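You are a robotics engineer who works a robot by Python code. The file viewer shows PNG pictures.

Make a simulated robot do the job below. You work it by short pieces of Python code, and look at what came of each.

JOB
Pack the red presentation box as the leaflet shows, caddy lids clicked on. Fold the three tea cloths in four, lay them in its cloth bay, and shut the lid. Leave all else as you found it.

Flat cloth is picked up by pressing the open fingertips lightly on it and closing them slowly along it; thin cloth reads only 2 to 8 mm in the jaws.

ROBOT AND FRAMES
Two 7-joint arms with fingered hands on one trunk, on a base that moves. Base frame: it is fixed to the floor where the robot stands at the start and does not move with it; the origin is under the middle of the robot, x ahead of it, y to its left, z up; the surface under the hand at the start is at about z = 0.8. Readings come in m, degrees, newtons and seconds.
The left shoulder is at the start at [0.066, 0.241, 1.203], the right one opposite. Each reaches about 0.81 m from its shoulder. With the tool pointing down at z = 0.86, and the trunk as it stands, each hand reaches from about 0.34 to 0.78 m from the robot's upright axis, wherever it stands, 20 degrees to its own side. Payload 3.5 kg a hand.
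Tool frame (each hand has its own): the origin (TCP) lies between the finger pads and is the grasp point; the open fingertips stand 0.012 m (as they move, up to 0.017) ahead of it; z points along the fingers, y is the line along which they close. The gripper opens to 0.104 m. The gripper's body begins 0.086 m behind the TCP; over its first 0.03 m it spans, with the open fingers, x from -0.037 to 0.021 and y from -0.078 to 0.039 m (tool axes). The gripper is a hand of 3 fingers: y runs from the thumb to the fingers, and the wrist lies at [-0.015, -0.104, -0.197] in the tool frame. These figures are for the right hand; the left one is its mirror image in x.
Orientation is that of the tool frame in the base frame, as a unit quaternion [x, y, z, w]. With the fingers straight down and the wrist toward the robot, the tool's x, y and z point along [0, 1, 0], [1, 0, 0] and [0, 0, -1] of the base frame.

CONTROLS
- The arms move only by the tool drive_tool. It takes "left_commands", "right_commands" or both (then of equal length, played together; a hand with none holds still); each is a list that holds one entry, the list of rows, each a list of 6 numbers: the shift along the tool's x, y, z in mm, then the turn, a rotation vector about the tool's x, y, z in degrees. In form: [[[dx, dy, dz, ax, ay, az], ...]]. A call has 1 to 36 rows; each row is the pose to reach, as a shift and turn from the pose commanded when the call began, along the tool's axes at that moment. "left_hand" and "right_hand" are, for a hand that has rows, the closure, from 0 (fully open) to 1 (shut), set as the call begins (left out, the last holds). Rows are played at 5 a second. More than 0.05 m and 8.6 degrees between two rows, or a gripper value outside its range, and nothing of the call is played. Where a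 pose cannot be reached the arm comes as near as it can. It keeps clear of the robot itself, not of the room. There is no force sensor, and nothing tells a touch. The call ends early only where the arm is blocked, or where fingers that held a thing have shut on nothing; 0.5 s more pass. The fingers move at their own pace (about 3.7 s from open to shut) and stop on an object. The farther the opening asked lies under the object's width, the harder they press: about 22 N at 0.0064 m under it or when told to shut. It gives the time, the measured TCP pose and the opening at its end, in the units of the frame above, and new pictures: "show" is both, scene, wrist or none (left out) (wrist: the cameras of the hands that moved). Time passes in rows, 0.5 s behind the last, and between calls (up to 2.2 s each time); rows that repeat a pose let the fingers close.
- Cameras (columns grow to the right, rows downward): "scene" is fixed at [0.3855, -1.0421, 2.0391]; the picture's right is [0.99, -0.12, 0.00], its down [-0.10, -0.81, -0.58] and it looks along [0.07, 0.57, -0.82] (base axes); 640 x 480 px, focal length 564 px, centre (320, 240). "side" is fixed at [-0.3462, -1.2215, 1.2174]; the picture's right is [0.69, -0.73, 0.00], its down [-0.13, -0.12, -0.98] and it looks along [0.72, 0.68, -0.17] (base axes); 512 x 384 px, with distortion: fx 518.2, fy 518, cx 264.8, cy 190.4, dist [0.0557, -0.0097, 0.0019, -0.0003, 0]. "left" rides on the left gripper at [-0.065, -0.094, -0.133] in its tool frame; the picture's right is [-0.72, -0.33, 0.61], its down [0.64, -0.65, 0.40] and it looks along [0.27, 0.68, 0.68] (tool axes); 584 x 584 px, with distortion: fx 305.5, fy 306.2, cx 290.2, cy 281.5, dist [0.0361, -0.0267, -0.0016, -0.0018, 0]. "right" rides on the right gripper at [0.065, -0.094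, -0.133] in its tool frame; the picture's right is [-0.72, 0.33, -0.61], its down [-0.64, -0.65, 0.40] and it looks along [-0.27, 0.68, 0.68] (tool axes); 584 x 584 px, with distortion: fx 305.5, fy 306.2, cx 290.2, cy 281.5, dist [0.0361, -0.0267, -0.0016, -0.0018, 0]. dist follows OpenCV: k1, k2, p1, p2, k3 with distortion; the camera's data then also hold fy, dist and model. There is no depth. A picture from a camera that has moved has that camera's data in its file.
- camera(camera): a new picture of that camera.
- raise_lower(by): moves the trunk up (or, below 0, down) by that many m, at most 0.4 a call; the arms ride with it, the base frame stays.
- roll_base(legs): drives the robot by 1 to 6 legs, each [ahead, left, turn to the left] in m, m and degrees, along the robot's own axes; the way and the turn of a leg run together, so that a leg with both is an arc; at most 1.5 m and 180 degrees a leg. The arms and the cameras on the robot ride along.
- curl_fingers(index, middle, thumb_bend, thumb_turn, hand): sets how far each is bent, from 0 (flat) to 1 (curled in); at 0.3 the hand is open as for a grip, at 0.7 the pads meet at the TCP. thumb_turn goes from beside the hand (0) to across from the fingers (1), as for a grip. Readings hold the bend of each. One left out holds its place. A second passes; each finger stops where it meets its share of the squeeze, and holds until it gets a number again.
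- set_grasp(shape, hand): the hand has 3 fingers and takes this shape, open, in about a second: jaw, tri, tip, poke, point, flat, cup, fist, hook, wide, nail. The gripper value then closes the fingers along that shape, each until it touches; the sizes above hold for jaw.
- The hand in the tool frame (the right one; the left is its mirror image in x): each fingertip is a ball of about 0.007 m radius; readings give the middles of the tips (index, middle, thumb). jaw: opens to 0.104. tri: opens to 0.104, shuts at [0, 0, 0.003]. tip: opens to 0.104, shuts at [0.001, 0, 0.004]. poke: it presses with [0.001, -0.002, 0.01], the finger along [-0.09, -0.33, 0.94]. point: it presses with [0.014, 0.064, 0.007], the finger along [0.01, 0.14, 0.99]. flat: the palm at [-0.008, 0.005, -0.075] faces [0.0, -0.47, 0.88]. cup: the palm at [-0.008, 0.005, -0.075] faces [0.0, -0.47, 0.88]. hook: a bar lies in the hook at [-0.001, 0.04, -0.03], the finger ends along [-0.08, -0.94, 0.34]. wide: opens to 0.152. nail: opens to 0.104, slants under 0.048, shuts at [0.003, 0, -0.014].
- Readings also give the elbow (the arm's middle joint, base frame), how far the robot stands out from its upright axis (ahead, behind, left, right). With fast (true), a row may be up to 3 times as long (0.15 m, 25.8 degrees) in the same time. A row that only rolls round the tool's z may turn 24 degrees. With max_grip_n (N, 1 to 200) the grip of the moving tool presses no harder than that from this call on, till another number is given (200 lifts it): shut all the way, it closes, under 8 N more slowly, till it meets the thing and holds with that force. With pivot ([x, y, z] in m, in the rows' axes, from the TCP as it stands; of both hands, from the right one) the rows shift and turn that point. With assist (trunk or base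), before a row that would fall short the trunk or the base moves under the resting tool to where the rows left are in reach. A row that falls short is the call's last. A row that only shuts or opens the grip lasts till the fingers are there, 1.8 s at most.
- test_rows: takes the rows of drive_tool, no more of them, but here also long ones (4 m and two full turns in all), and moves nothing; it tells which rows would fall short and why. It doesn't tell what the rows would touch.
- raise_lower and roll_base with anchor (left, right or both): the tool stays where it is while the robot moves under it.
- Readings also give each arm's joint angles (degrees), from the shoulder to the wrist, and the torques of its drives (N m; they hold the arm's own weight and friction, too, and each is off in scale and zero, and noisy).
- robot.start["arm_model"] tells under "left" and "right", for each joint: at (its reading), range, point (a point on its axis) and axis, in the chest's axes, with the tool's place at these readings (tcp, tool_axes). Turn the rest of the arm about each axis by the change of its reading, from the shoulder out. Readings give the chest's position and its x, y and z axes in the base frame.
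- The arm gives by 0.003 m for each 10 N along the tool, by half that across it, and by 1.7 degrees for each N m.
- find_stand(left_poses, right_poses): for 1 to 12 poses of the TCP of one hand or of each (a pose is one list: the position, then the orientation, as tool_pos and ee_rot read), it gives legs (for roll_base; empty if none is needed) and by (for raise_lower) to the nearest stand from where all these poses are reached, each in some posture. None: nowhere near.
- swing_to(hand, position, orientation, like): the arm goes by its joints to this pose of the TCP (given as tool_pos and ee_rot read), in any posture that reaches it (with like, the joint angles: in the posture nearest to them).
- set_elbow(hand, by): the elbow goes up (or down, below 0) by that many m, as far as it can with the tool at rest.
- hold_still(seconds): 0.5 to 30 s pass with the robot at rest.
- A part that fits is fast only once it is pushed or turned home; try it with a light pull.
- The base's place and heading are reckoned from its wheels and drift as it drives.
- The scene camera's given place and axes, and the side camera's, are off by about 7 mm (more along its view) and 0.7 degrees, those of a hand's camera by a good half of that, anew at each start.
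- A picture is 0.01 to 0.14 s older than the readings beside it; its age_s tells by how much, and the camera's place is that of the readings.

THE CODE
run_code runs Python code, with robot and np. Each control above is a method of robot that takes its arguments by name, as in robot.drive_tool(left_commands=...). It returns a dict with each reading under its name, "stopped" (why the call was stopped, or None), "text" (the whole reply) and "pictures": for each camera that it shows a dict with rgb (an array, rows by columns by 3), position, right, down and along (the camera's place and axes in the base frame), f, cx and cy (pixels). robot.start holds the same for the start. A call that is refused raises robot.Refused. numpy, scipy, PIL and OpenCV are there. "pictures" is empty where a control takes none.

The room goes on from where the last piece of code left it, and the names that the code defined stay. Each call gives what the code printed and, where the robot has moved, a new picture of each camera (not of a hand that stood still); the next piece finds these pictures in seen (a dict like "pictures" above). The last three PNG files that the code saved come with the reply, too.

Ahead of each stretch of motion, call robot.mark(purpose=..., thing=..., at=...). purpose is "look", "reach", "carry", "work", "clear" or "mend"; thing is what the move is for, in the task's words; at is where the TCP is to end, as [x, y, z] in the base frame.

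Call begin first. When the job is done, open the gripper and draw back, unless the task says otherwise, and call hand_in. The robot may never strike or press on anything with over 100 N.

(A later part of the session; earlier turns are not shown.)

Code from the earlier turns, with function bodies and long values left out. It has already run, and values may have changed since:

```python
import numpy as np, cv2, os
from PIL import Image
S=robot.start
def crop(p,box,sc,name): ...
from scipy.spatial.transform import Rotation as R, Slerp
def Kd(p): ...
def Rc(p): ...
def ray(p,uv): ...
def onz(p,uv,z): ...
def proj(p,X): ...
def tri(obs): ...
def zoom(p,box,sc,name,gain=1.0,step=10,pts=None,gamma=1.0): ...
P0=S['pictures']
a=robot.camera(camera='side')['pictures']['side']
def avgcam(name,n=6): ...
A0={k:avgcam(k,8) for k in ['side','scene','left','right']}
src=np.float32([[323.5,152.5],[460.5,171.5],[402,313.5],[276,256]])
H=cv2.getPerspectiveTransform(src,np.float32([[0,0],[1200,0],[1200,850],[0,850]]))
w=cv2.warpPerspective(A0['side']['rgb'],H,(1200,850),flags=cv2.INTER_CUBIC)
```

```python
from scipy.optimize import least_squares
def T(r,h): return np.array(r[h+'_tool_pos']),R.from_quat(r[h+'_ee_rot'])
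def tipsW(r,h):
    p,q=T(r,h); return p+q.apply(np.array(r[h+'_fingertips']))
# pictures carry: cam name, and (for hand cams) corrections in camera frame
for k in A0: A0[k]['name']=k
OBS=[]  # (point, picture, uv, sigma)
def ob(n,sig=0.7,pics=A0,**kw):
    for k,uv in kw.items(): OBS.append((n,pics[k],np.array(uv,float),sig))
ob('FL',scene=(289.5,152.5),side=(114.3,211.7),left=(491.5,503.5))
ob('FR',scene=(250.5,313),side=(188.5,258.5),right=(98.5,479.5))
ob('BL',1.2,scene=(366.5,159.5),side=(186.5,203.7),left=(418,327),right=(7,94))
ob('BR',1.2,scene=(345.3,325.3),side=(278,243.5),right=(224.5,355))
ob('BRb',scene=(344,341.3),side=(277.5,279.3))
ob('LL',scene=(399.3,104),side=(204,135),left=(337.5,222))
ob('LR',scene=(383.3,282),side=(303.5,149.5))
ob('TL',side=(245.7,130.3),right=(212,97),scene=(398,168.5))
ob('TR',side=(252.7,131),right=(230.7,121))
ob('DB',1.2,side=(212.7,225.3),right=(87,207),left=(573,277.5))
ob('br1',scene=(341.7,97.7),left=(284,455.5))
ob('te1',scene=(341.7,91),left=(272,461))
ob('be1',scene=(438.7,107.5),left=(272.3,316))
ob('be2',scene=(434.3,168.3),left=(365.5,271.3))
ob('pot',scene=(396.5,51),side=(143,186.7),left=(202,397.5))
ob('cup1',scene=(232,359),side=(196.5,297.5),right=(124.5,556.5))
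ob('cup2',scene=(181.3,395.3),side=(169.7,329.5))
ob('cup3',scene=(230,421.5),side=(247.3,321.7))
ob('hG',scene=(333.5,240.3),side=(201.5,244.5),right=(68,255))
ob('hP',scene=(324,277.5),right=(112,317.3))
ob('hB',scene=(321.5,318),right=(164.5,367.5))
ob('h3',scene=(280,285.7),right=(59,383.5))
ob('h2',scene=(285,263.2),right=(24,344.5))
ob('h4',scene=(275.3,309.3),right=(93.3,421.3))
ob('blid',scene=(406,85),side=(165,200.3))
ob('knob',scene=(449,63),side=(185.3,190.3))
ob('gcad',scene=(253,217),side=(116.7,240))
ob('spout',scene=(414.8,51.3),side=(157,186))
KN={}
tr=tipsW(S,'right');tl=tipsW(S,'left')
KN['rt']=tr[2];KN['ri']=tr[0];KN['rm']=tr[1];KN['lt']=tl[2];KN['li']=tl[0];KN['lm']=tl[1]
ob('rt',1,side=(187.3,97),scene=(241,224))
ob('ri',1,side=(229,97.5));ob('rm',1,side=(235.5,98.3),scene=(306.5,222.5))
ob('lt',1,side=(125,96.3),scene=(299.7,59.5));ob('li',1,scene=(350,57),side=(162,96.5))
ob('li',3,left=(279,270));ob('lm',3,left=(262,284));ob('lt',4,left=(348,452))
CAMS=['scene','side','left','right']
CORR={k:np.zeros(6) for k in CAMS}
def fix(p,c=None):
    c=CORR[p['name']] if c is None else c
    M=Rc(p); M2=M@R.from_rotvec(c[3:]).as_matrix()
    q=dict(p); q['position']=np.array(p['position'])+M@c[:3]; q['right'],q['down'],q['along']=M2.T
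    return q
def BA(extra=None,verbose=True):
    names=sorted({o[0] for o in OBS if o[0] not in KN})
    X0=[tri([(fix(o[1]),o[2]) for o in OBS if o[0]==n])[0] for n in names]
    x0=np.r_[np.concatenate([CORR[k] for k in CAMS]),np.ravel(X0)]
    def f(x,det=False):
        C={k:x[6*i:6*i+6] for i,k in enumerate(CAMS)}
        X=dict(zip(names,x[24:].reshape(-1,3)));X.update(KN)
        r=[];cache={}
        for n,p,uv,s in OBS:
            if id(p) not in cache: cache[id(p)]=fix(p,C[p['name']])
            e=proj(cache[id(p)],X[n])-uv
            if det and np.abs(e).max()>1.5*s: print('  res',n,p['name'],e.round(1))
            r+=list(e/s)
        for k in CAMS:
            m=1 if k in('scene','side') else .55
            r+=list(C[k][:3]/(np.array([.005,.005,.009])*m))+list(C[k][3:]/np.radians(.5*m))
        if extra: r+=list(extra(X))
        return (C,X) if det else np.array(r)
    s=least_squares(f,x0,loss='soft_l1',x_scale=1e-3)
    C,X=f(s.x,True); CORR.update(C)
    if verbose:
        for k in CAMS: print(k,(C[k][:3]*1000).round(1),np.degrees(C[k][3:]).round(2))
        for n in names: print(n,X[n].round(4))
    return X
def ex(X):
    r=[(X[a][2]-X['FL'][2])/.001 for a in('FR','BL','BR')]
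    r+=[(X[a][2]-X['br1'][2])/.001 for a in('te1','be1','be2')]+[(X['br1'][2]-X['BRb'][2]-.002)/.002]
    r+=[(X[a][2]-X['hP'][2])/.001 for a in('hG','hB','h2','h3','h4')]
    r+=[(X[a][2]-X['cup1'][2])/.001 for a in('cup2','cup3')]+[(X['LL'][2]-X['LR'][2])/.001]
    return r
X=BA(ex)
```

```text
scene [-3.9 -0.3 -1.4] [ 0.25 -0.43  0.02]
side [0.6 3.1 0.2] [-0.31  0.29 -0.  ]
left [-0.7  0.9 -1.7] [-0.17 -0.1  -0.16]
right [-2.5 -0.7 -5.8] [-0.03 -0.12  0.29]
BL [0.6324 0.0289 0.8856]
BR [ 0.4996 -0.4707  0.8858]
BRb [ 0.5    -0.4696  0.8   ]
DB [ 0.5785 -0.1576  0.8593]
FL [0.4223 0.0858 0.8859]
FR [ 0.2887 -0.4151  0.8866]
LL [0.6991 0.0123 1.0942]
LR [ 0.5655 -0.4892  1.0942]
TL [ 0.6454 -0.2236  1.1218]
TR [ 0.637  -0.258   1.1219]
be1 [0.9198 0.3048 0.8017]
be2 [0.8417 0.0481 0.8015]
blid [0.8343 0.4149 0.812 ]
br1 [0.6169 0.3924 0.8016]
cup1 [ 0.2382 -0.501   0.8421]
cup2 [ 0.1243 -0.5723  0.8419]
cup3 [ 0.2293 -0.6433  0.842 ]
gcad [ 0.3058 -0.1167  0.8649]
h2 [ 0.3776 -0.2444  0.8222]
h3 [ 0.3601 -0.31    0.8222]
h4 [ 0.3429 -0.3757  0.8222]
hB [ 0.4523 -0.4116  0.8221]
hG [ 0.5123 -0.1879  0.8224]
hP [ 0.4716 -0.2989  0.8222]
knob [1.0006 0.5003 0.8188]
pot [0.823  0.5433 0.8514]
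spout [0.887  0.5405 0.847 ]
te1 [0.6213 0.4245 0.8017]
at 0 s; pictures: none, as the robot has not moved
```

```python
F0={k:fix(A0[k]) for k in A0}
def circ(c,r,n=60):
    t=np.linspace(0,2*np.pi,n,endpoint=False); return np.array(c)+r*np.c_[np.cos(t),np.sin(t),0*t]
def ortho(p,z,xr,yr,res=0.001,name=None,gain=1.7,grid=0.05,marks=None):
    # picture: up=+x, left=+y
    xs=np.arange(xr[1],xr[0],-res); ys=np.arange(yr[1],yr[0],-res)
    G=np.stack([np.repeat(xs[:,None],len(ys),1),np.repeat(ys[None],len(xs),0),np.full((len(xs),len(ys)),z)],-1).reshape(-1,3)
    c=(G-p['position'])@Rc(p); K,d=Kd(p)
    zz=np.maximum(c[:,2],1e-3);x=c[:,0]/zz;y=c[:,1]/zz;r2=x*x+y*y
    k=1+d[0]*r2+d[1]*r2*r2
    xd=x*k+2*d[2]*x*y+d[3]*(r2+2*x*x); yd=y*k+d[2]*(r2+2*y*y)+2*d[3]*x*y
    u=K[0,0]*xd+K[0,2];v=K[1,1]*yd+K[1,2]; u[(r2>2.2)|(c[:,2]<=0)]=-10
    im=cv2.remap(p['rgb'],u.reshape(len(xs),-1).astype(np.float32),v.reshape(len(xs),-1).astype(np.float32),cv2.INTER_CUBIC)
    im=np.ascontiguousarray(np.clip(im*gain,0,255).astype(np.uint8))
    if grid:
        gx=np.arange(np.ceil(xr[0]/grid),xr[1]/grid)*grid; gy=np.arange(np.ceil(yr[0]/grid),yr[1]/grid)*grid
        for a in gx:
            r=int(round((xr[1]-a)/res)); cv2.putText(im,'%.2f'%a,(2,r+4),0,.38,(255,255,0),1)
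            for b in gy: cv2.circle(im,(int(round((yr[1]-b)/res)),r),1,(0,255,255),-1)
        for b in gy: cv2.putText(im,'%.2f'%b,(int((yr[1]-b)/res)-14,12),0,.38,(255,255,0),1)
    if marks is not None:
        for m in marks: cv2.circle(im,(int(round((yr[1]-m[1])/res)),int(round((xr[1]-m[0])/res))),1,(255,0,255),-1)
    if name: Image.fromarray(im).save(name)
    return im
ortho(F0['scene'],0.801,(0.0,1.2),(-0.8,0.85),0.00125,'a.png',grid=0.1)
mk=np.vstack([circ(X[k],r) for k,r in [('hP',.0405),('hG',.027),('hB',.027),('h2',.025),('h3',.025),('h4',.025)]])
ortho(F0['right'],0.8222,(0.28,0.6),(-0.48,-0.12),0.0004,'b.png',grid=0.02,marks=mk)
ortho(F0['left'],0.801,(0.3,1.0),(0.0,0.75),0.0007,'c.png',grid=0.05)
for n,uv in dict(b1=(260,90.7),b2=(341.7,97.7),b3=(244.5,149),t1=(281,33.7),t2=(262.7,80.7),t3=(341.7,91),e1=(355.7,97.5),e2=(438.7,107.5),e3=(434.3,168.3)).items(): print(n,onz(F0['scene'],uv,0.8015).round(4))
for n,uv in dict(b=(412,418),e=(401.7,399.5),t=(187.5,476)).items(): print(n,onz(F0['left'],uv,0.8015).round(4))
print('glid',onz(F0['scene'],(401.3,190.5),0.812),'h1',onz(F0['scene'],(289.5,241.7),0.8222))
print('bcad',tri([(F0['scene'],(261,178)),(F0['side'],(96.7,229))]))
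```

```text
b1 [0.3517 0.4601 0.8015]
b2 [0.616  0.3916 0.8015]
b3 [0.2895 0.1976 0.8015]
t1 [0.4456 0.7642 0.8015]
t2 [0.3637 0.5099 0.8015]
t3 [0.6207 0.4245 0.8015]
e1 [0.6617 0.3868 0.8015]
e2 [0.9199 0.3055 0.8015]
e3 [0.8438 0.0485 0.8015]
b [0.5539 0.1321 0.8015]
e [0.5852 0.1304 0.8015]
t [0.7049 0.6813 0.8015]
glid [ 0.72689888 -0.03243933  0.812     ] h1 [ 0.3953361  -0.17836236  0.8222    ]
bcad (array([0.33294986, 0.02242255, 0.86166362]), [array([-0.8, -0.7]), array([1. , 0.5])])
at 0 s; pictures: a.png, b.png, c.png
```

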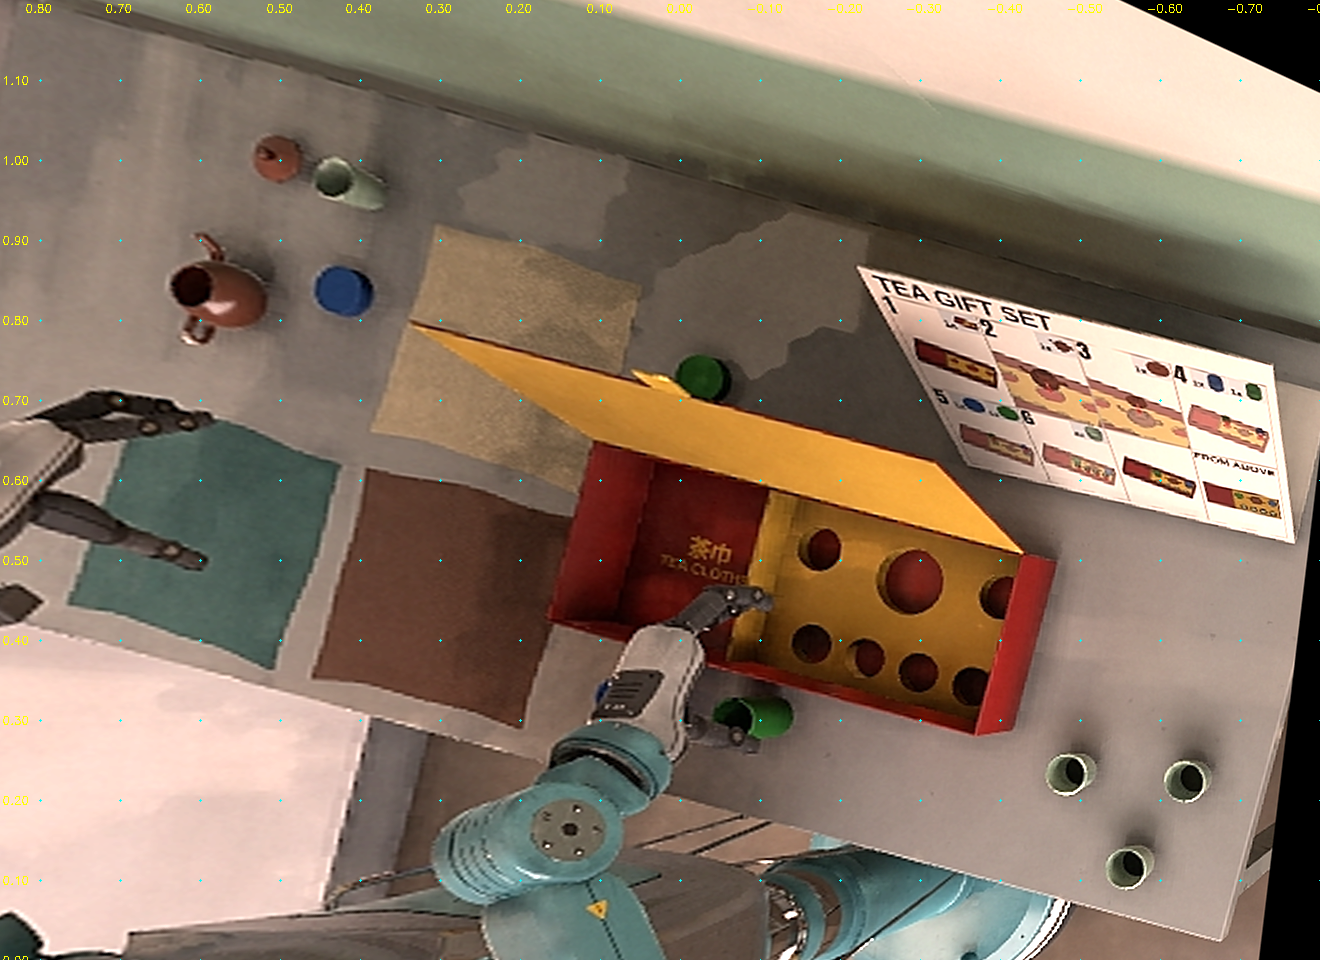

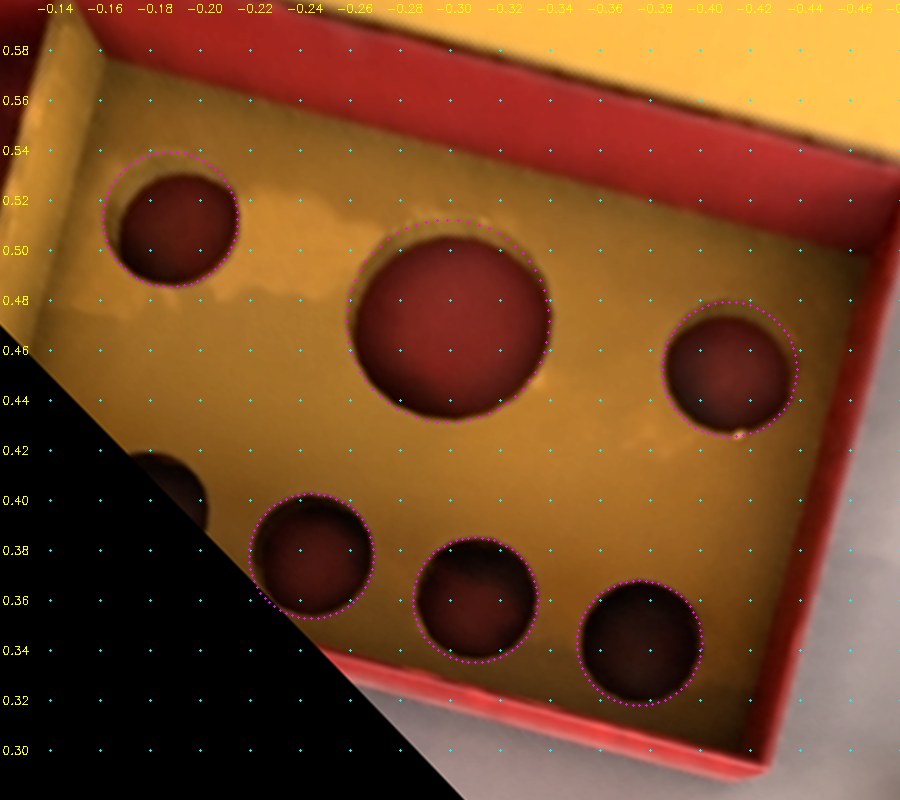

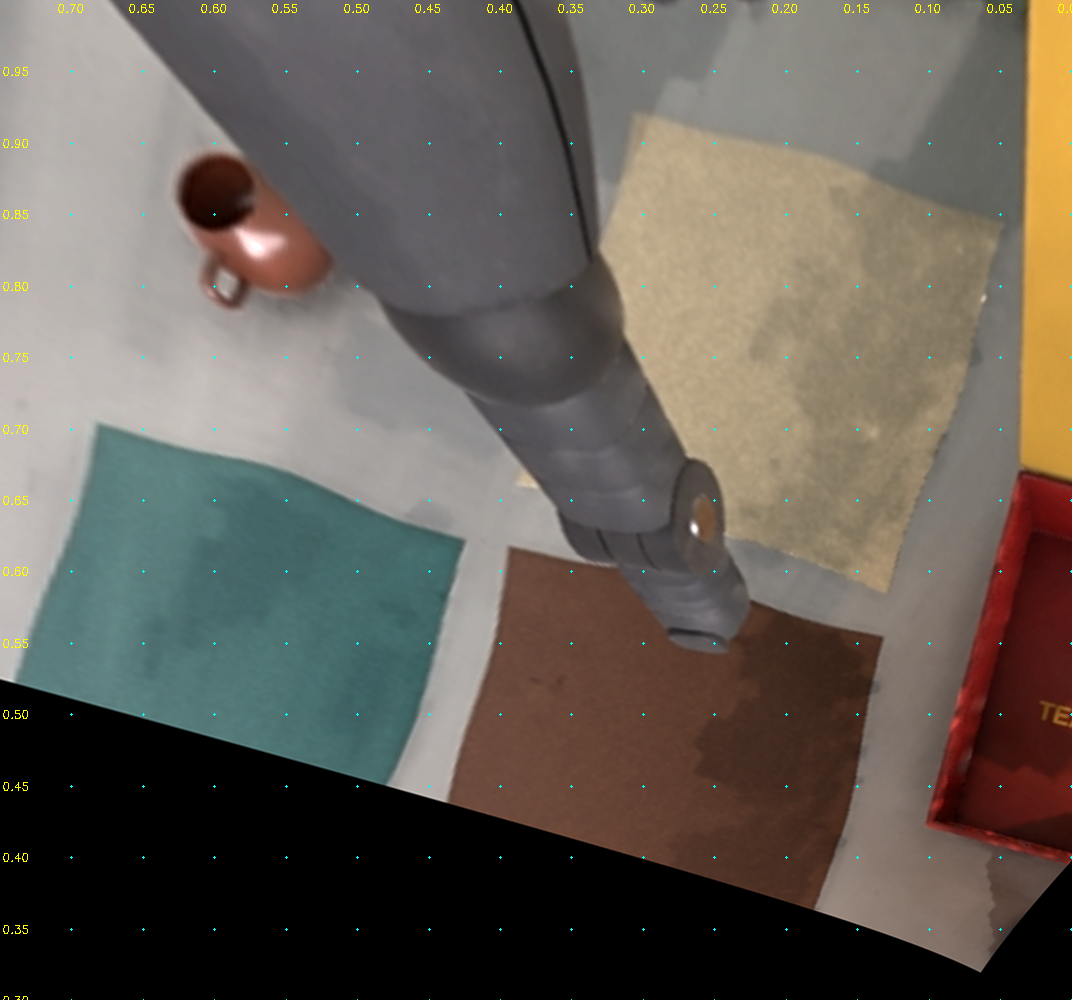

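```python
d=(X['FL']-X['FR']+X['BL']-X['BR']+ (X['hG']-X['hB'])*2+(X['h2']-X['h4'])*2)[:2]
TH=np.arctan2(d[1],d[0])-np.pi/2; print(np.degrees(TH))
RT=R.from_euler('z',TH)
def t2w(p): return RT.apply(np.array(p,float))
def w2t(p): return RT.inv().apply(np.array(p,float))
for k in X: print(k,w2t(X[k]).round(4))
R0=R.from_matrix(np.array([[0,1,0],[1,0,0],[0,0,-1.]]).T)
def ori(yaw,pitch=0,roll=0):
    # table frame. yaw: heading of tool y; pitch>0: fingers lean toward +y (forward); roll about tool y
    return R.from_euler('z',yaw,degrees=True)*R0*R.from_euler('x',-pitch,degrees=True)*R.from_euler('y',roll,degrees=True)
print(ori(0,20).apply([0,0,1]),ori(0,0,20).apply([0,0,1]))
AM=S['arm_model']
def fk(h,q):
    m=AM[h]; Rm=np.eye(3); t=np.zeros(3); pts=[];axs=[]
    for i in range(7):
        p=np.array(m['point'][i]);a=np.array(m['axis'][i]);a=a/np.linalg.norm(a)
        pts.append(Rm@p+t);axs.append(Rm@a)
        th=np.radians(q[i]-m['at'][i]);Kx=np.array([[0,-a[2],a[1]],[a[2],0,-a[0]],[-a[1],a[0],0]])
        Ri=np.eye(3)+np.sin(th)*Kx+(1-np.cos(th))*Kx@Kx
        t=t+Rm@(p-Ri@p);Rm=Rm@Ri
    return Rm@np.array(m['tcp'])+t,Rm@np.array(m['tool_axes']).T,np.array(pts),np.array(axs)
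def chest_of(r): 
    return np.array(r['chest position']),R.from_matrix(np.array(r['chest axes']).T)
def ik(h,p,q,chest,q0,margin=3,it=80):
    cp,cr=chest; pc=cr.inv().apply(p-cp); Rc_=(cr.inv()*q).as_matrix()
    lo,hi=np.array(AM[h]['range']).T; lo=lo+margin;hi=hi-margin; x=np.clip(np.array(q0,float),lo,hi)
    for i in range(it):
        P,M,pts,ax=fk(h,x)
        e=np.r_[pc-P,0.2*R.from_matrix(Rc_@M.T).as_rotvec()]
        if np.linalg.norm(e)<2e-4: break
        J=np.r_[np.cross(ax,P-pts).T,0.2*ax.T]
        for _ in range(3):
            dq=J.T@np.linalg.solve(J@J.T+1e-4*np.eye(6),e)
            bad=((x<=lo)&(dq<0))|((x>=hi)&(dq>0))
            if not bad.any(): break
            J[:,bad]=0
        dq=np.degrees(dq); dq*=min(1,15/(np.abs(dq).max()+1e-9)); x=np.clip(x+dq,lo,hi)
    return x,np.linalg.norm(e),cp+cr.apply(pts)
def pose(p,o): return list(np.round(t2w(p),4))+list((RT*o).as_quat().round(5))
def fs(**kw):
    r=robot.find_stand(**{k+'_poses':[[float(a) for a in pose(*x)] for x in v] for k,v in kw.items()}); print(r['text'])
fs(left=[((.655,.737,.83),ori(-78))])
fs(right=[((.837,.741,.82),ori(0))])
fs(left=[((.655,.737,.83),ori(-78))],right=[((.837,.741,.82),ori(20))])
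fs(left=[((.711,.156,.812),ori(-70))])
fs(left=[((.82,.643,.83),ori(0))])
P,M,pts,ax=fk('left',AM['left']['at']); print(np.linalg.norm(np.diff(pts,axis=0),axis=1))
```

```text
-14.92472457031871
BL [0.6037 0.1908 0.8856]
BR [ 0.6039 -0.3261  0.8858]
BRb [ 0.604  -0.3249  0.8   ]
DB [ 0.5996 -0.0033  0.8593]
FL [0.386  0.1917 0.8859]
FR [ 0.3859 -0.3267  0.8866]
LL [0.6723 0.1919 1.0942]
LR [ 0.6724 -0.327   1.0942]
TL [ 0.6812 -0.0499  1.1218]
TR [ 0.682  -0.0852  1.1219]
be1 [0.8103 0.5315 0.8017]
be2 [0.8009 0.2633 0.8015]
blid [0.6993 0.6158 0.812 ]
br1 [0.495  0.5381 0.8016]
cup1 [ 0.3592 -0.4227  0.8421]
cup2 [ 0.2675 -0.521   0.8419]
cup3 [ 0.3872 -0.5625  0.842 ]
gcad [ 0.3255 -0.034   0.8649]
h2 [ 0.4279 -0.1389  0.8222]
h3 [ 0.4278 -0.2068  0.8222]
h4 [ 0.4281 -0.2747  0.8222]
hB [ 0.5431 -0.2813  0.8221]
hG [ 0.5434 -0.0496  0.8224]
hP [ 0.5327 -0.1674  0.8222]
knob [0.838  0.7411 0.8188]
pot [0.6553 0.7369 0.8514]
spout [0.7179 0.7507 0.847 ]
te1 [0.491  0.5702 0.8017]
rt [ 0.3998 -0.3113  1.2116]
ri [ 0.5104 -0.2748  1.2093]
rm [ 0.5165 -0.2911  1.2085]
lt [0.4284 0.1804 1.2106]
li [0.543  0.205  1.2094]
lm [0.5393 0.2209 1.2087]
[ 0.34202014  0.         -0.93969262] [ 0.          0.34202014 -0.93969262]
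legs: [[0.225, 0.45, 0.0], [0.0, 0.0, -30.0]]
by: 0.0
legs: [[0.3, 0.75, 0.0], [0.0, 0.0, 30.0]]
by: 0.0
legs: None
by: None
legs: [[0.075, 0.0, 0.0], [0.0, 0.0, -60.0]]
by: 0.0
legs: [[0.15, 0.375, 0.0], [0.0, 0.0, -60.0]]
by: -0.1
[0.067      0.09047933 0.21311391 0.09359706 0.18931986 0.05501782]
at 0 s; pictures: scene, side
```

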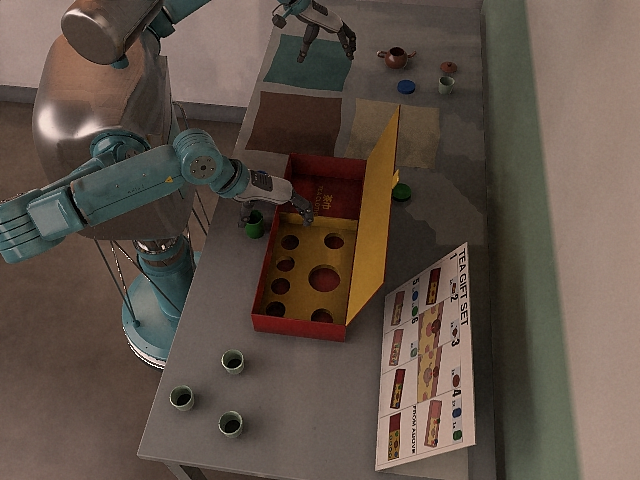

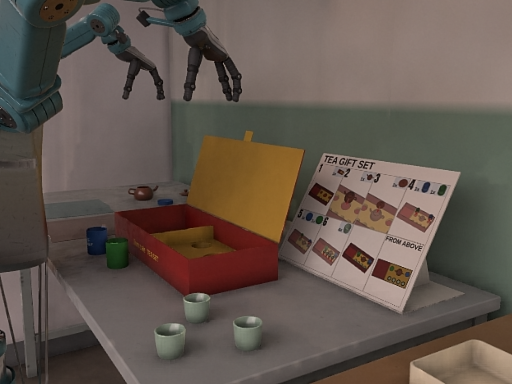

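```python
zoom(A0['side'],(0,0,200,384),3,'a.png',1.5,step=20)
zoom(A0['scene'],(0,0,280,400),3,'b.png',1.7,step=20)
for z in (0.8,): 
    print([w2t(onz(F0['scene'],uv,z)).round(3) for uv in [(137,455),(200,262),(250,100),(275,10),(482,10),(486,200),(497,470)]])
import inspect
print([m for m in dir(robot) if not m.startswith('_')])
r=robot.test_rows(left_commands=[[[0,200,380,0,0,0]]]); print(r['text'])
r=robot.test_rows(left_commands=[[[150,300,380,0,0,0]]]); print(r['text'])
```

```text
[array([ 0.198, -0.647,  0.8  ]), array([ 0.202, -0.152,  0.8  ]), array([0.198, 0.487, 0.8  ]), array([0.184, 0.999, 0.8  ]), array([0.961, 1.102, 0.8  ]), array([0.951, 0.164, 0.8  ]), array([ 0.954, -0.571,  0.8  ])]
['Refused', 'start']
left hand would fall short: row 1 (row 1: the arm is stretched; short by 0.022 m and 0.0 degrees; the last pose is in reach with the trunk moved by -0.15 m; with assist the robot looks for a place from which the rows are in reach)
left fingertips at the last pose, as now bent (base frame): [[0.777, 0.058, 0.829], [0.778, 0.075, 0.828], [0.66, 0.064, 0.83]]
left hand would fall short: row 1 (row 1: the arm is stretched; short by 0.124 m and 0.0 degrees; the last pose is in reach with the trunk moved by -0.2 m; with assist the robot looks for a place from which the rows are in reach)
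left fingertips at the last pose, as now bent (base frame): [[0.877, 0.208, 0.829], [0.878, 0.225, 0.828], [0.76, 0.214, 0.83]]
at 0 s; pictures: scene, side, a.png, b.png
```

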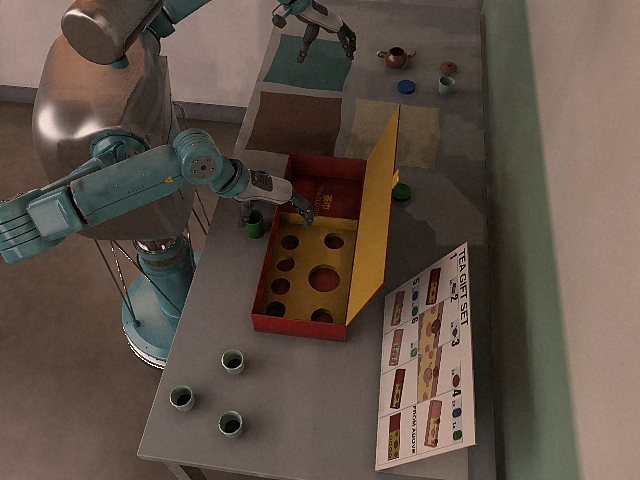

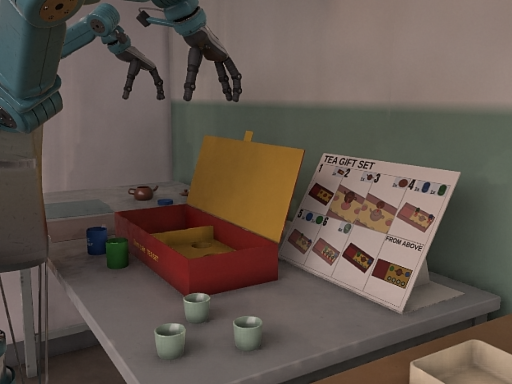

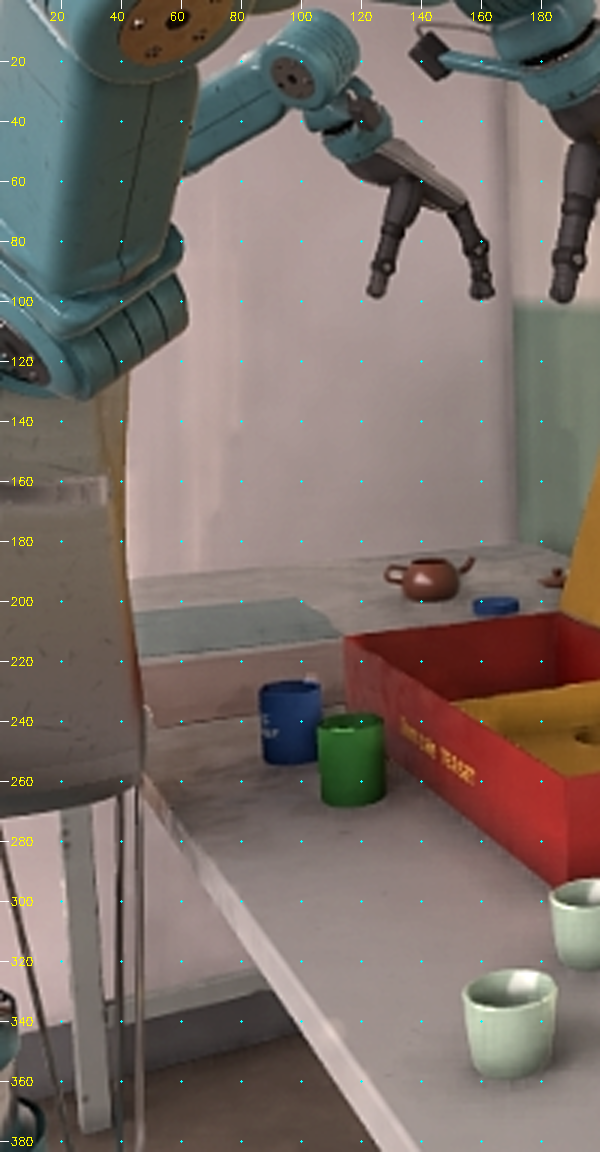

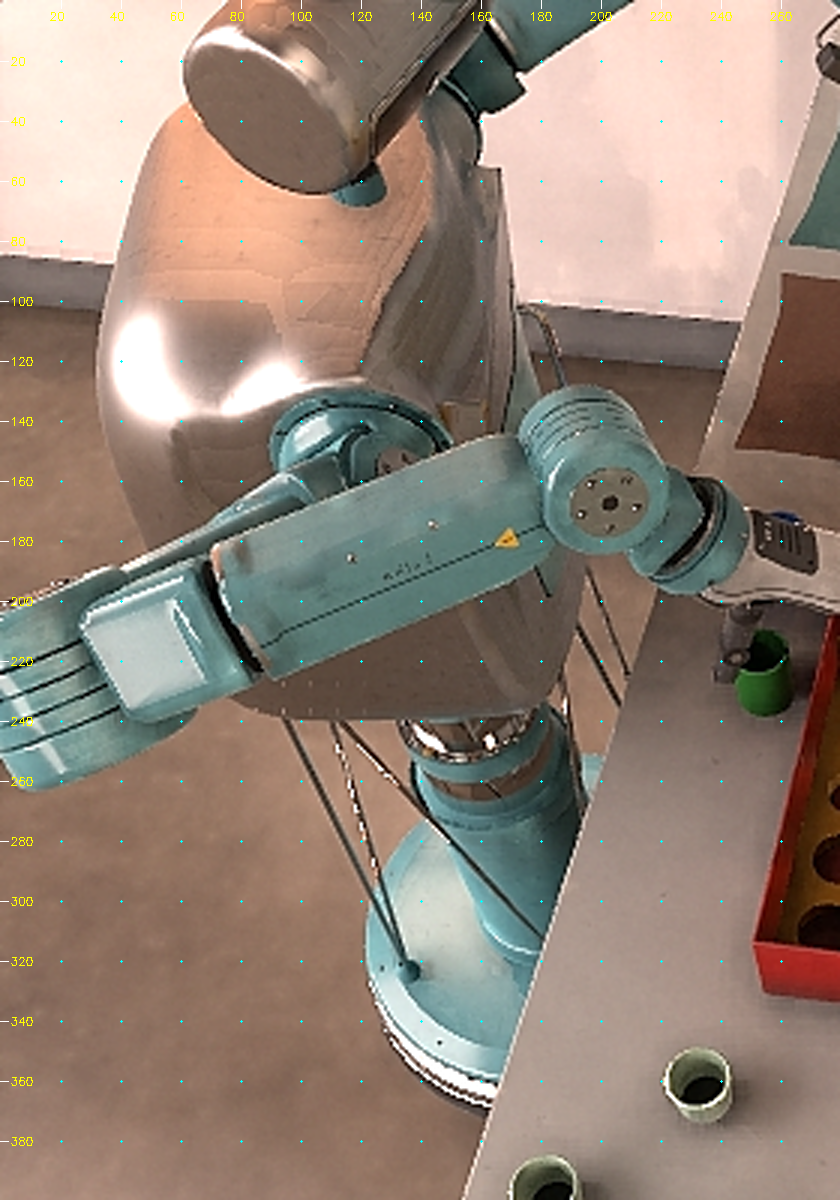

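```python
import re
def rel(p0,q0,p,q):
    return [float(v) for v in np.r_[q0.inv().apply(np.array(p)-p0)*1000,np.degrees((q0.inv()*q).as_rotvec())]]
p0,q0=T(S,'left')
for z in (0.83,0.6,1.0):
  for x in np.arange(0.68,1.06,0.04):
    r=robot.test_rows(left_commands=[[rel(p0,q0,(x,0.24,z),R0)]])
    print(z,round(x,2),r['text'].split('\n')[0][:230])
```

```text
0.83 0.68 every row is in reach
0.83 0.72 every row is in reach
0.83 0.76 left hand would fall short: row 1 (row 1: the arm is stretched; short by 0.047 m and 0.0 degrees; the last pose is in reach with the trunk moved by -0.15 m; with assist the robot looks for a place from which the rows are in reach)
0.83 0.8 left hand would fall short: row 1 (row 1: the arm is stretched; short by 0.101 m and 0.0 degrees; the last pose is in reach with the trunk moved by -0.25 m; with assist the robot looks for a place from which the rows are in reach)
0.83 0.84 left hand would fall short: row 1 (row 1: the arm is stretched; short by 0.152 m and 0.0 degrees; the last pose is in reach with the trunk moved by -0.25 m; with assist the robot looks for a place from which the rows are in reach)
0.83 0.88 left hand would fall short: row 1 (row 1: the arm is stretched; short by 0.2 m and 0.0 degrees; no clear posture reaches the last pose from here; it does with the base 0.1 m ahead and 0.0 to the left and the trunk moved by -0.3; w
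0.83 0.92 left hand would fall short: row 1 (row 1: the arm is stretched; short by 0.247 m and 0.0 degrees; no clear posture reaches the last pose from here; it does with the base 0.2 m ahead and 0.0 to the left and the trunk moved by -0.15
0.83 0.96 left hand would fall short: row 1 (row 1: the arm is stretched; short by 0.292 m and 0.0 degrees; no clear posture reaches the last pose from here; it does with the base 0.2 m ahead and 0.0 to the left and the trunk moved by -0.15
0.83 1.0 left hand would fall short: row 1 (row 1: the arm is stretched; short by 0.337 m and 0.0 degrees; no clear posture reaches the last pose from here; it does with the base 0.2 m ahead and 0.0 to the left and the trunk moved by -0.3;
0.83 1.04 left hand would fall short: row 1 (row 1: the arm is stretched; short by 0.379 m and 0.0 degrees; no clear posture reaches the last pose from here; it does with the base 0.3 m ahead and 0.0 to the left and the trunk moved by -0.15
0.6 0.68 left hand would fall short: row 1 (row 1: the arm is stretched; short by 0.093 m and 0.0 degrees; the last pose is in reach with the trunk moved by -0.15 m; with assist the robot looks for a place from which the rows are in reach)
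0.6 0.72 left hand would fall short: row 1 (row 1: the arm is stretched; short by 0.134 m and 0.0 degrees; the last pose is in reach with the trunk moved by -0.2 m; with assist the robot looks for a place from which the rows are in reach)
0.6 0.76 left hand would fall short: row 1 (row 1: the arm is stretched; short by 0.178 m and 0.0 degrees; the last pose is in reach with the trunk moved by -0.25 m; with assist the robot looks for a place from which the rows are in reach)
0.6 0.8 left hand would fall short: row 1 (row 1: the arm is stretched; short by 0.221 m and 0.0 degrees; the last pose is in reach with the trunk moved by -0.3 m; with assist the robot looks for a place from which the rows are in reach)
0.6 0.84 left hand would fall short: row 1 (row 1: the arm is stretched; short by 0.262 m and 0.0 degrees; the last pose is in reach with the trunk moved by -0.3 m; with assist the robot looks for a place from which the rows are in reach)
0.6 0.88 left hand would fall short: row 1 (row 1: the arm is stretched; short by 0.305 m and 0.0 degrees; no clear posture reaches the last pose from here; it does with the base 0.1 m ahead and 0.0 to the left and the trunk moved by -0.3;
0.6 0.92 left hand would fall short: row 1 (row 1: the arm is stretched; short by 0.346 m and 0.0 degrees; no clear posture reaches the last pose from here; it does with the base 0.1 m ahead and 0.0 to the left and the trunk moved by -0.3;
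0.6 0.96 left hand would fall short: row 1 (row 1: the arm is stretched; short by 0.388 m and 0.0 degrees; no clear posture reaches the last pose from here; it does with the base 0.2 m ahead and 0.0 to the left and the trunk moved by -0.3;
0.6 1.0 left hand would fall short: row 1 (row 1: the arm is stretched; short by 0.429 m and 0.0 degrees; no clear posture reaches the last pose from here; it does with the base 0.2 m ahead and 0.0 to the left and the trunk moved by -0.3;
0.6 1.04 left hand would fall short: row 1 (row 1: the arm is stretched; short by 0.468 m and 0.0 degrees; no clear posture reaches the last pose from here; it does with the base 0.3 m ahead and 0.0 to the left and the trunk moved by -0.3;
1.0 0.68 every row is in reach
1.0 0.72 every row is in reach
1.0 0.76 left hand would fall short: row 1 (row 1: the arm is stretched; short by 0.01 m and 0.0 degrees; the last pose is in reach with the trunk moved by -0.05 m; with assist the robot looks for a place from which the rows are in reach)
1.0 0.8 left hand would fall short: row 1 (row 1: the arm is stretched; short by 0.067 m and 0.0 degrees; no clear posture reaches the last pose from here; it does with the base 0.1 m ahead and 0.0 to the left; with assist the robot looks
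1.0 0.84 left hand would fall short: row 1 (row 1: the arm is stretched; short by 0.118 m and 0.0 degrees; no clear posture reaches the last pose from here; it does with the base 0.1 m ahead and 0.0 to the left and the trunk moved by -0.15
1.0 0.88 left hand would fall short: row 1 (row 1: the arm is stretched; short by 0.168 m and 0.0 degrees; no clear posture reaches the last pose from here; it does with the base 0.2 m ahead and 0.0 to the left; with assist the robot looks
1.0 0.92 left hand would fall short: row 1 (row 1: the arm is stretched; short by 0.215 m and 0.0 degrees; no clear posture reaches the last pose from here; it does with the base 0.2 m ahead and 0.0 to the left and the trunk moved by -0.15
1.0 0.96 left hand would fall short: row 1 (row 1: the arm is stretched; short by 0.259 m and 0.0 degrees; no clear posture reaches the last pose from here; it does with the base 0.3 m ahead and 0.0 to the left; with assist the robot looks
1.0 1.0 left hand would fall short: row 1 (row 1: the arm is stretched; short by 0.304 m and 0.0 degrees; no clear posture reaches the last pose from here; it does with the base 0.3 m ahead and 0.0 to the left; with assist the robot looks
1.0 1.04 left hand would fall short: row 1 (row 1: the arm is stretched; short by 0.347 m and 0.0 degrees; no clear posture reaches the last pose from here; it does with the base 0.3 m ahead and 0.0 to the left and the trunk moved by -0.15
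at 0 s; pictures: scene, side
```

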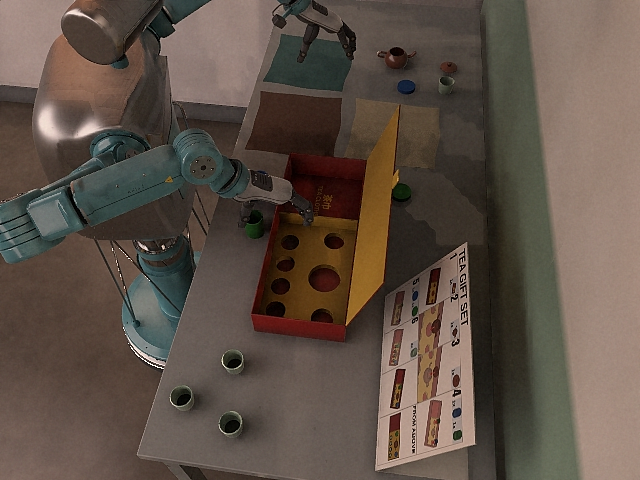

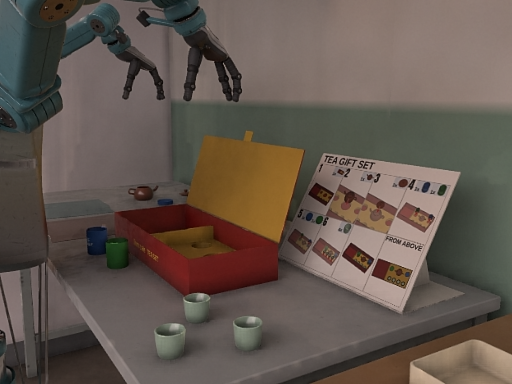

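```python
zoom(A0['scene'],(60,140,240,330),6,'b.png',2.2,step=10,pts=np.vstack([proj(F0['scene'],circ((0,0,0.85),r,90)) for r in (.15,.2)]))
zoom(A0['side'],(0,200,120,384),6,'a.png',1.5,step=10,pts=np.vstack([proj(F0['side'],circ((0,0,0.85),r,90)) for r in (.15,.2)]))
for uv in [(48,255),(47,290),(40,290),(42,200),(30,266),(0,271)]:
    v=ray(F0['side'],uv);o=F0['side']['position'];t=-(o[:2]@v[:2])/(v[:2]@v[:2]);print(uv,(o+t*v).round(3),np.linalg.norm((o+t*v)[:2]).round(3))
for uv in [(192,215),(185,232),(170,239),(130,239),(95,238),(80,232),(194,190)]:
    print(uv,onz(F0['scene'],uv,0.85).round(3),onz(F0['scene'],uv,0.82).round(3))
print(tri([(F0['side'],(24,375))][:1]*1+[(F0['side'],(24,375))])[0] if 0 else w2t(onz(F0['side'],(31,377),0.0)))
```

```text
(48, 255) [ 0.158 -0.069  0.852] 0.172
(47, 290) [ 0.152 -0.065  0.768] 0.165
(40, 290) [ 0.139 -0.058  0.77 ] 0.15
(42, 200) [ 0.154 -0.067  0.981] 0.168
(30, 266) [ 0.124 -0.05   0.829] 0.134
(0, 271) [ 0.07  -0.024  0.826] 0.074
(192, 215) [ 0.143 -0.079  0.85 ] [ 0.137 -0.055  0.82 ]
(185, 232) [ 0.126 -0.133  0.85 ] [ 0.119 -0.111  0.82 ]
(170, 239) [ 0.088 -0.151  0.85 ] [ 0.08  -0.129  0.82 ]
(130, 239) [-0.016 -0.139  0.85 ] [-0.026 -0.116  0.82 ]
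(95, 238) [-0.107 -0.124  0.85 ] [-0.119 -0.101  0.82 ]
(80, 232) [-0.148 -0.1    0.85 ] [-0.161 -0.076  0.82 ]
(194, 190) [0.148 0.009 0.85 ] [0.142 0.035 0.82 ]
[0.23669591 1.06366544 0.        ]
at 0 s; pictures: b.png, a.png
```

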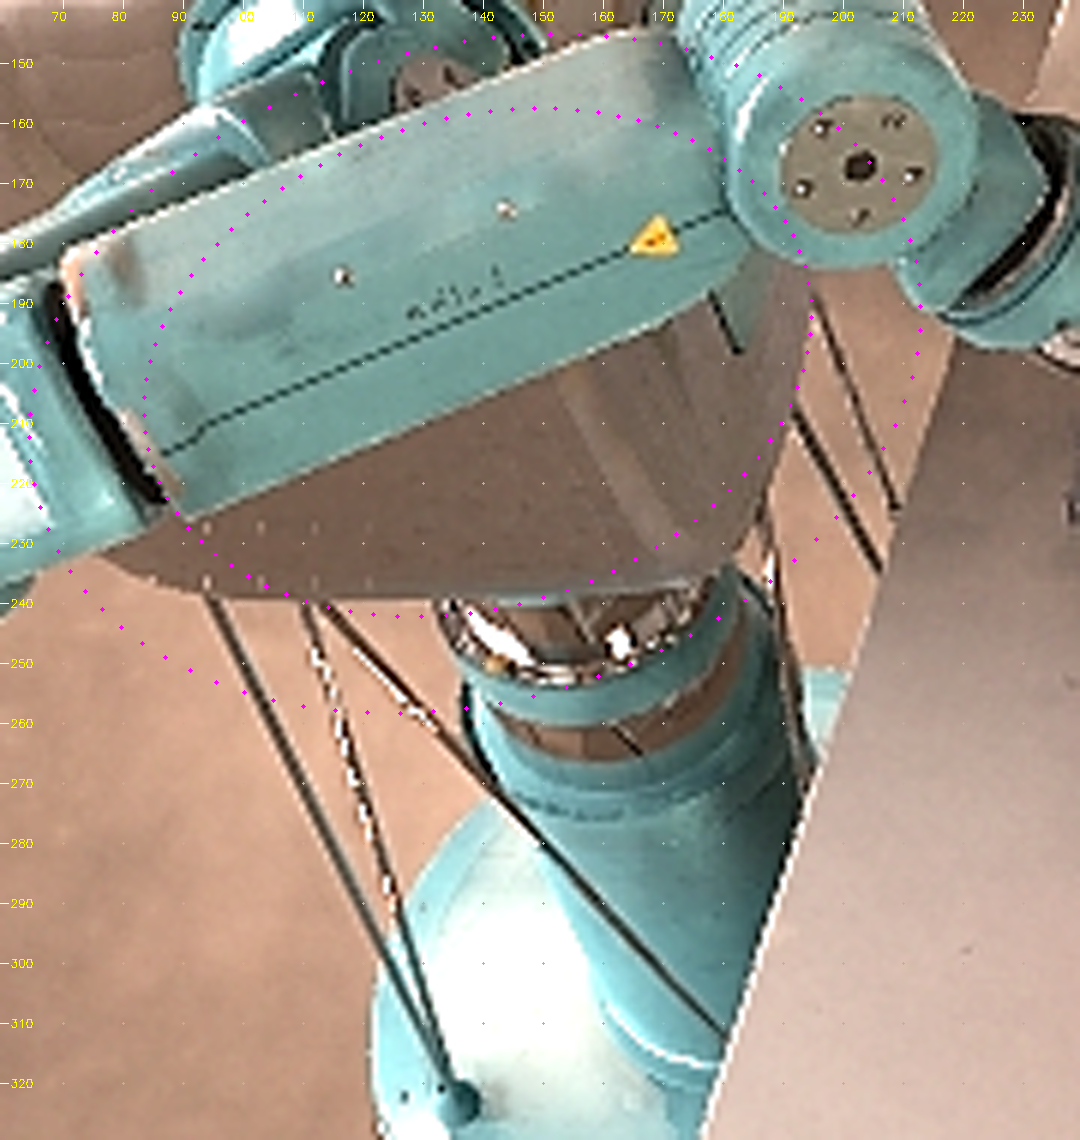

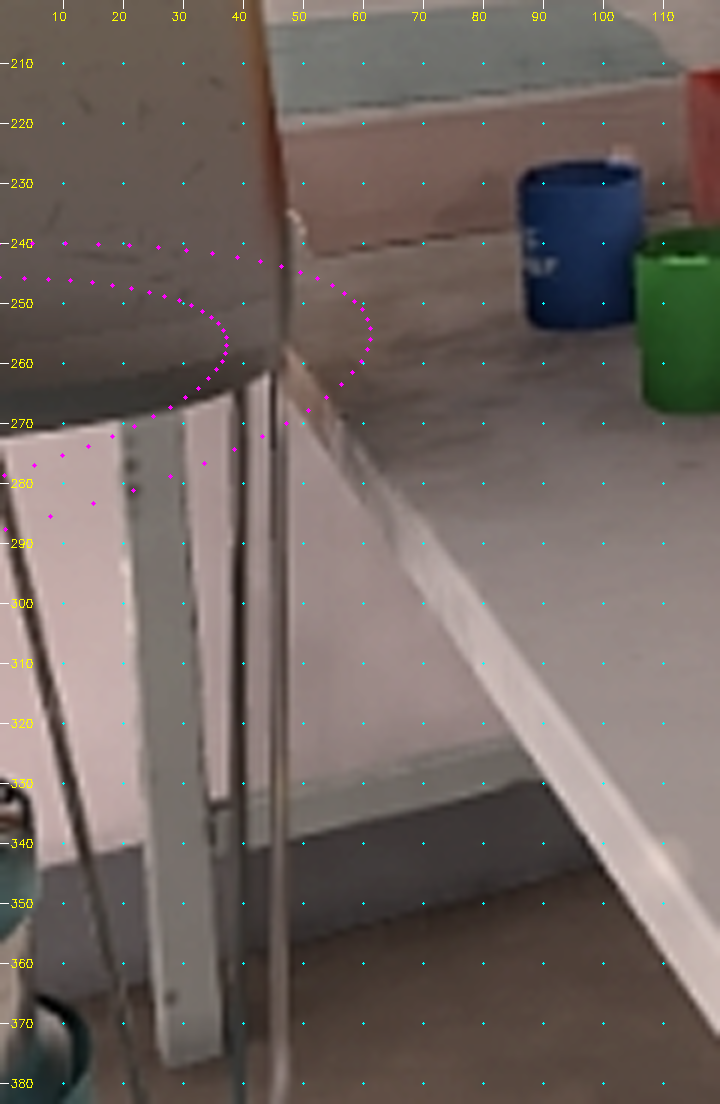

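```python
def totool(r,h,Xw):
    p,q=T(r,h); return q.inv().apply(Xw-p)
for h,n,a,b in [('right','mPIP',(239,76),(308,210.5)),('right','mDIP',(239.3,90),(310,219.5)),('right','tIP',(192.5,86),(244.5,218.5)),('left','iPIP',(159,83),(345,45.7)),('left','iDIP',(160.5,91.5),(348.3,54)),('left','tIP',(128.5,88.5),(303,54.3)),('left','mPIP',(160.5,81),(352.7,38))]:
    x,e=tri([(F0['side'],a),(F0['scene'],b)]); print(h,n,totool(S,h,x).round(4),e)
def rev(c,prof,n=40): return np.vstack([circ((c[0],c[1],z),r,n) for r,z in prof])
pp=np.vstack([rev(X['pot'],[(.024,.8515),(.0385,.825),(.028,.801)]),rev(X['blid'],[(.028,.812),(.028,.8)]),rev(X['knob'],[(.027,.807)]),
 rev(onz(F0['scene'],(446.5,80.5),.842),[(.0245,.842),(.019,.8)])])
zoom(F0['scene'],(370,35,465,100),11,'a.png',1.8,step=0,pts=proj(F0['scene'],pp))
zoom(F0['side'],(120,178,195,210),14,'b.png',1.5,step=0,pts=proj(F0['side'],pp))
pp=np.vstack([rev(X['gcad'],[(.0245,.865),(.0245,.8)]),rev(X['cup1'],[(.0245,.842),(.019,.8)]),rev(X['cup2'],[(.0245,.842),(.019,.8)])])
zoom(F0['side'],(80,220,220,365),7,'c.png',1.5,step=0,pts=proj(F0['side'],pp))
print(w2t(onz(F0['scene'],(446.5,80.5),.842)))
```

```text
right mPIP [-0.0179  0.0641 -0.0414] [array([-0.2, -0.1]), array([0.2, 0.2])]
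right mDIP [-0.0159  0.067  -0.0126] [array([-0., -0.]), array([0., 0.])]
right tIP [-0.0049 -0.0504 -0.0195] [array([-0.2, -0.1]), array([0.2, 0.2])]
left iPIP [-0.0152  0.0444 -0.0363] [array([-0., -0.]), array([0., 0.])]
left iDIP [-0.0117  0.0525 -0.0117] [array([0.4, 0.2]), array([-0.4, -0.3])]
left tIP [-0.0096 -0.0524 -0.0189] [array([0.3, 0.2]), array([-0.3, -0.2])]
left mPIP [ 0.0035  0.0643 -0.0423] [array([0.2, 0.1]), array([-0.2, -0.2])]
[0.82688537 0.61857467 0.842     ]
at 0 s; pictures: a.png, b.png, c.png
```

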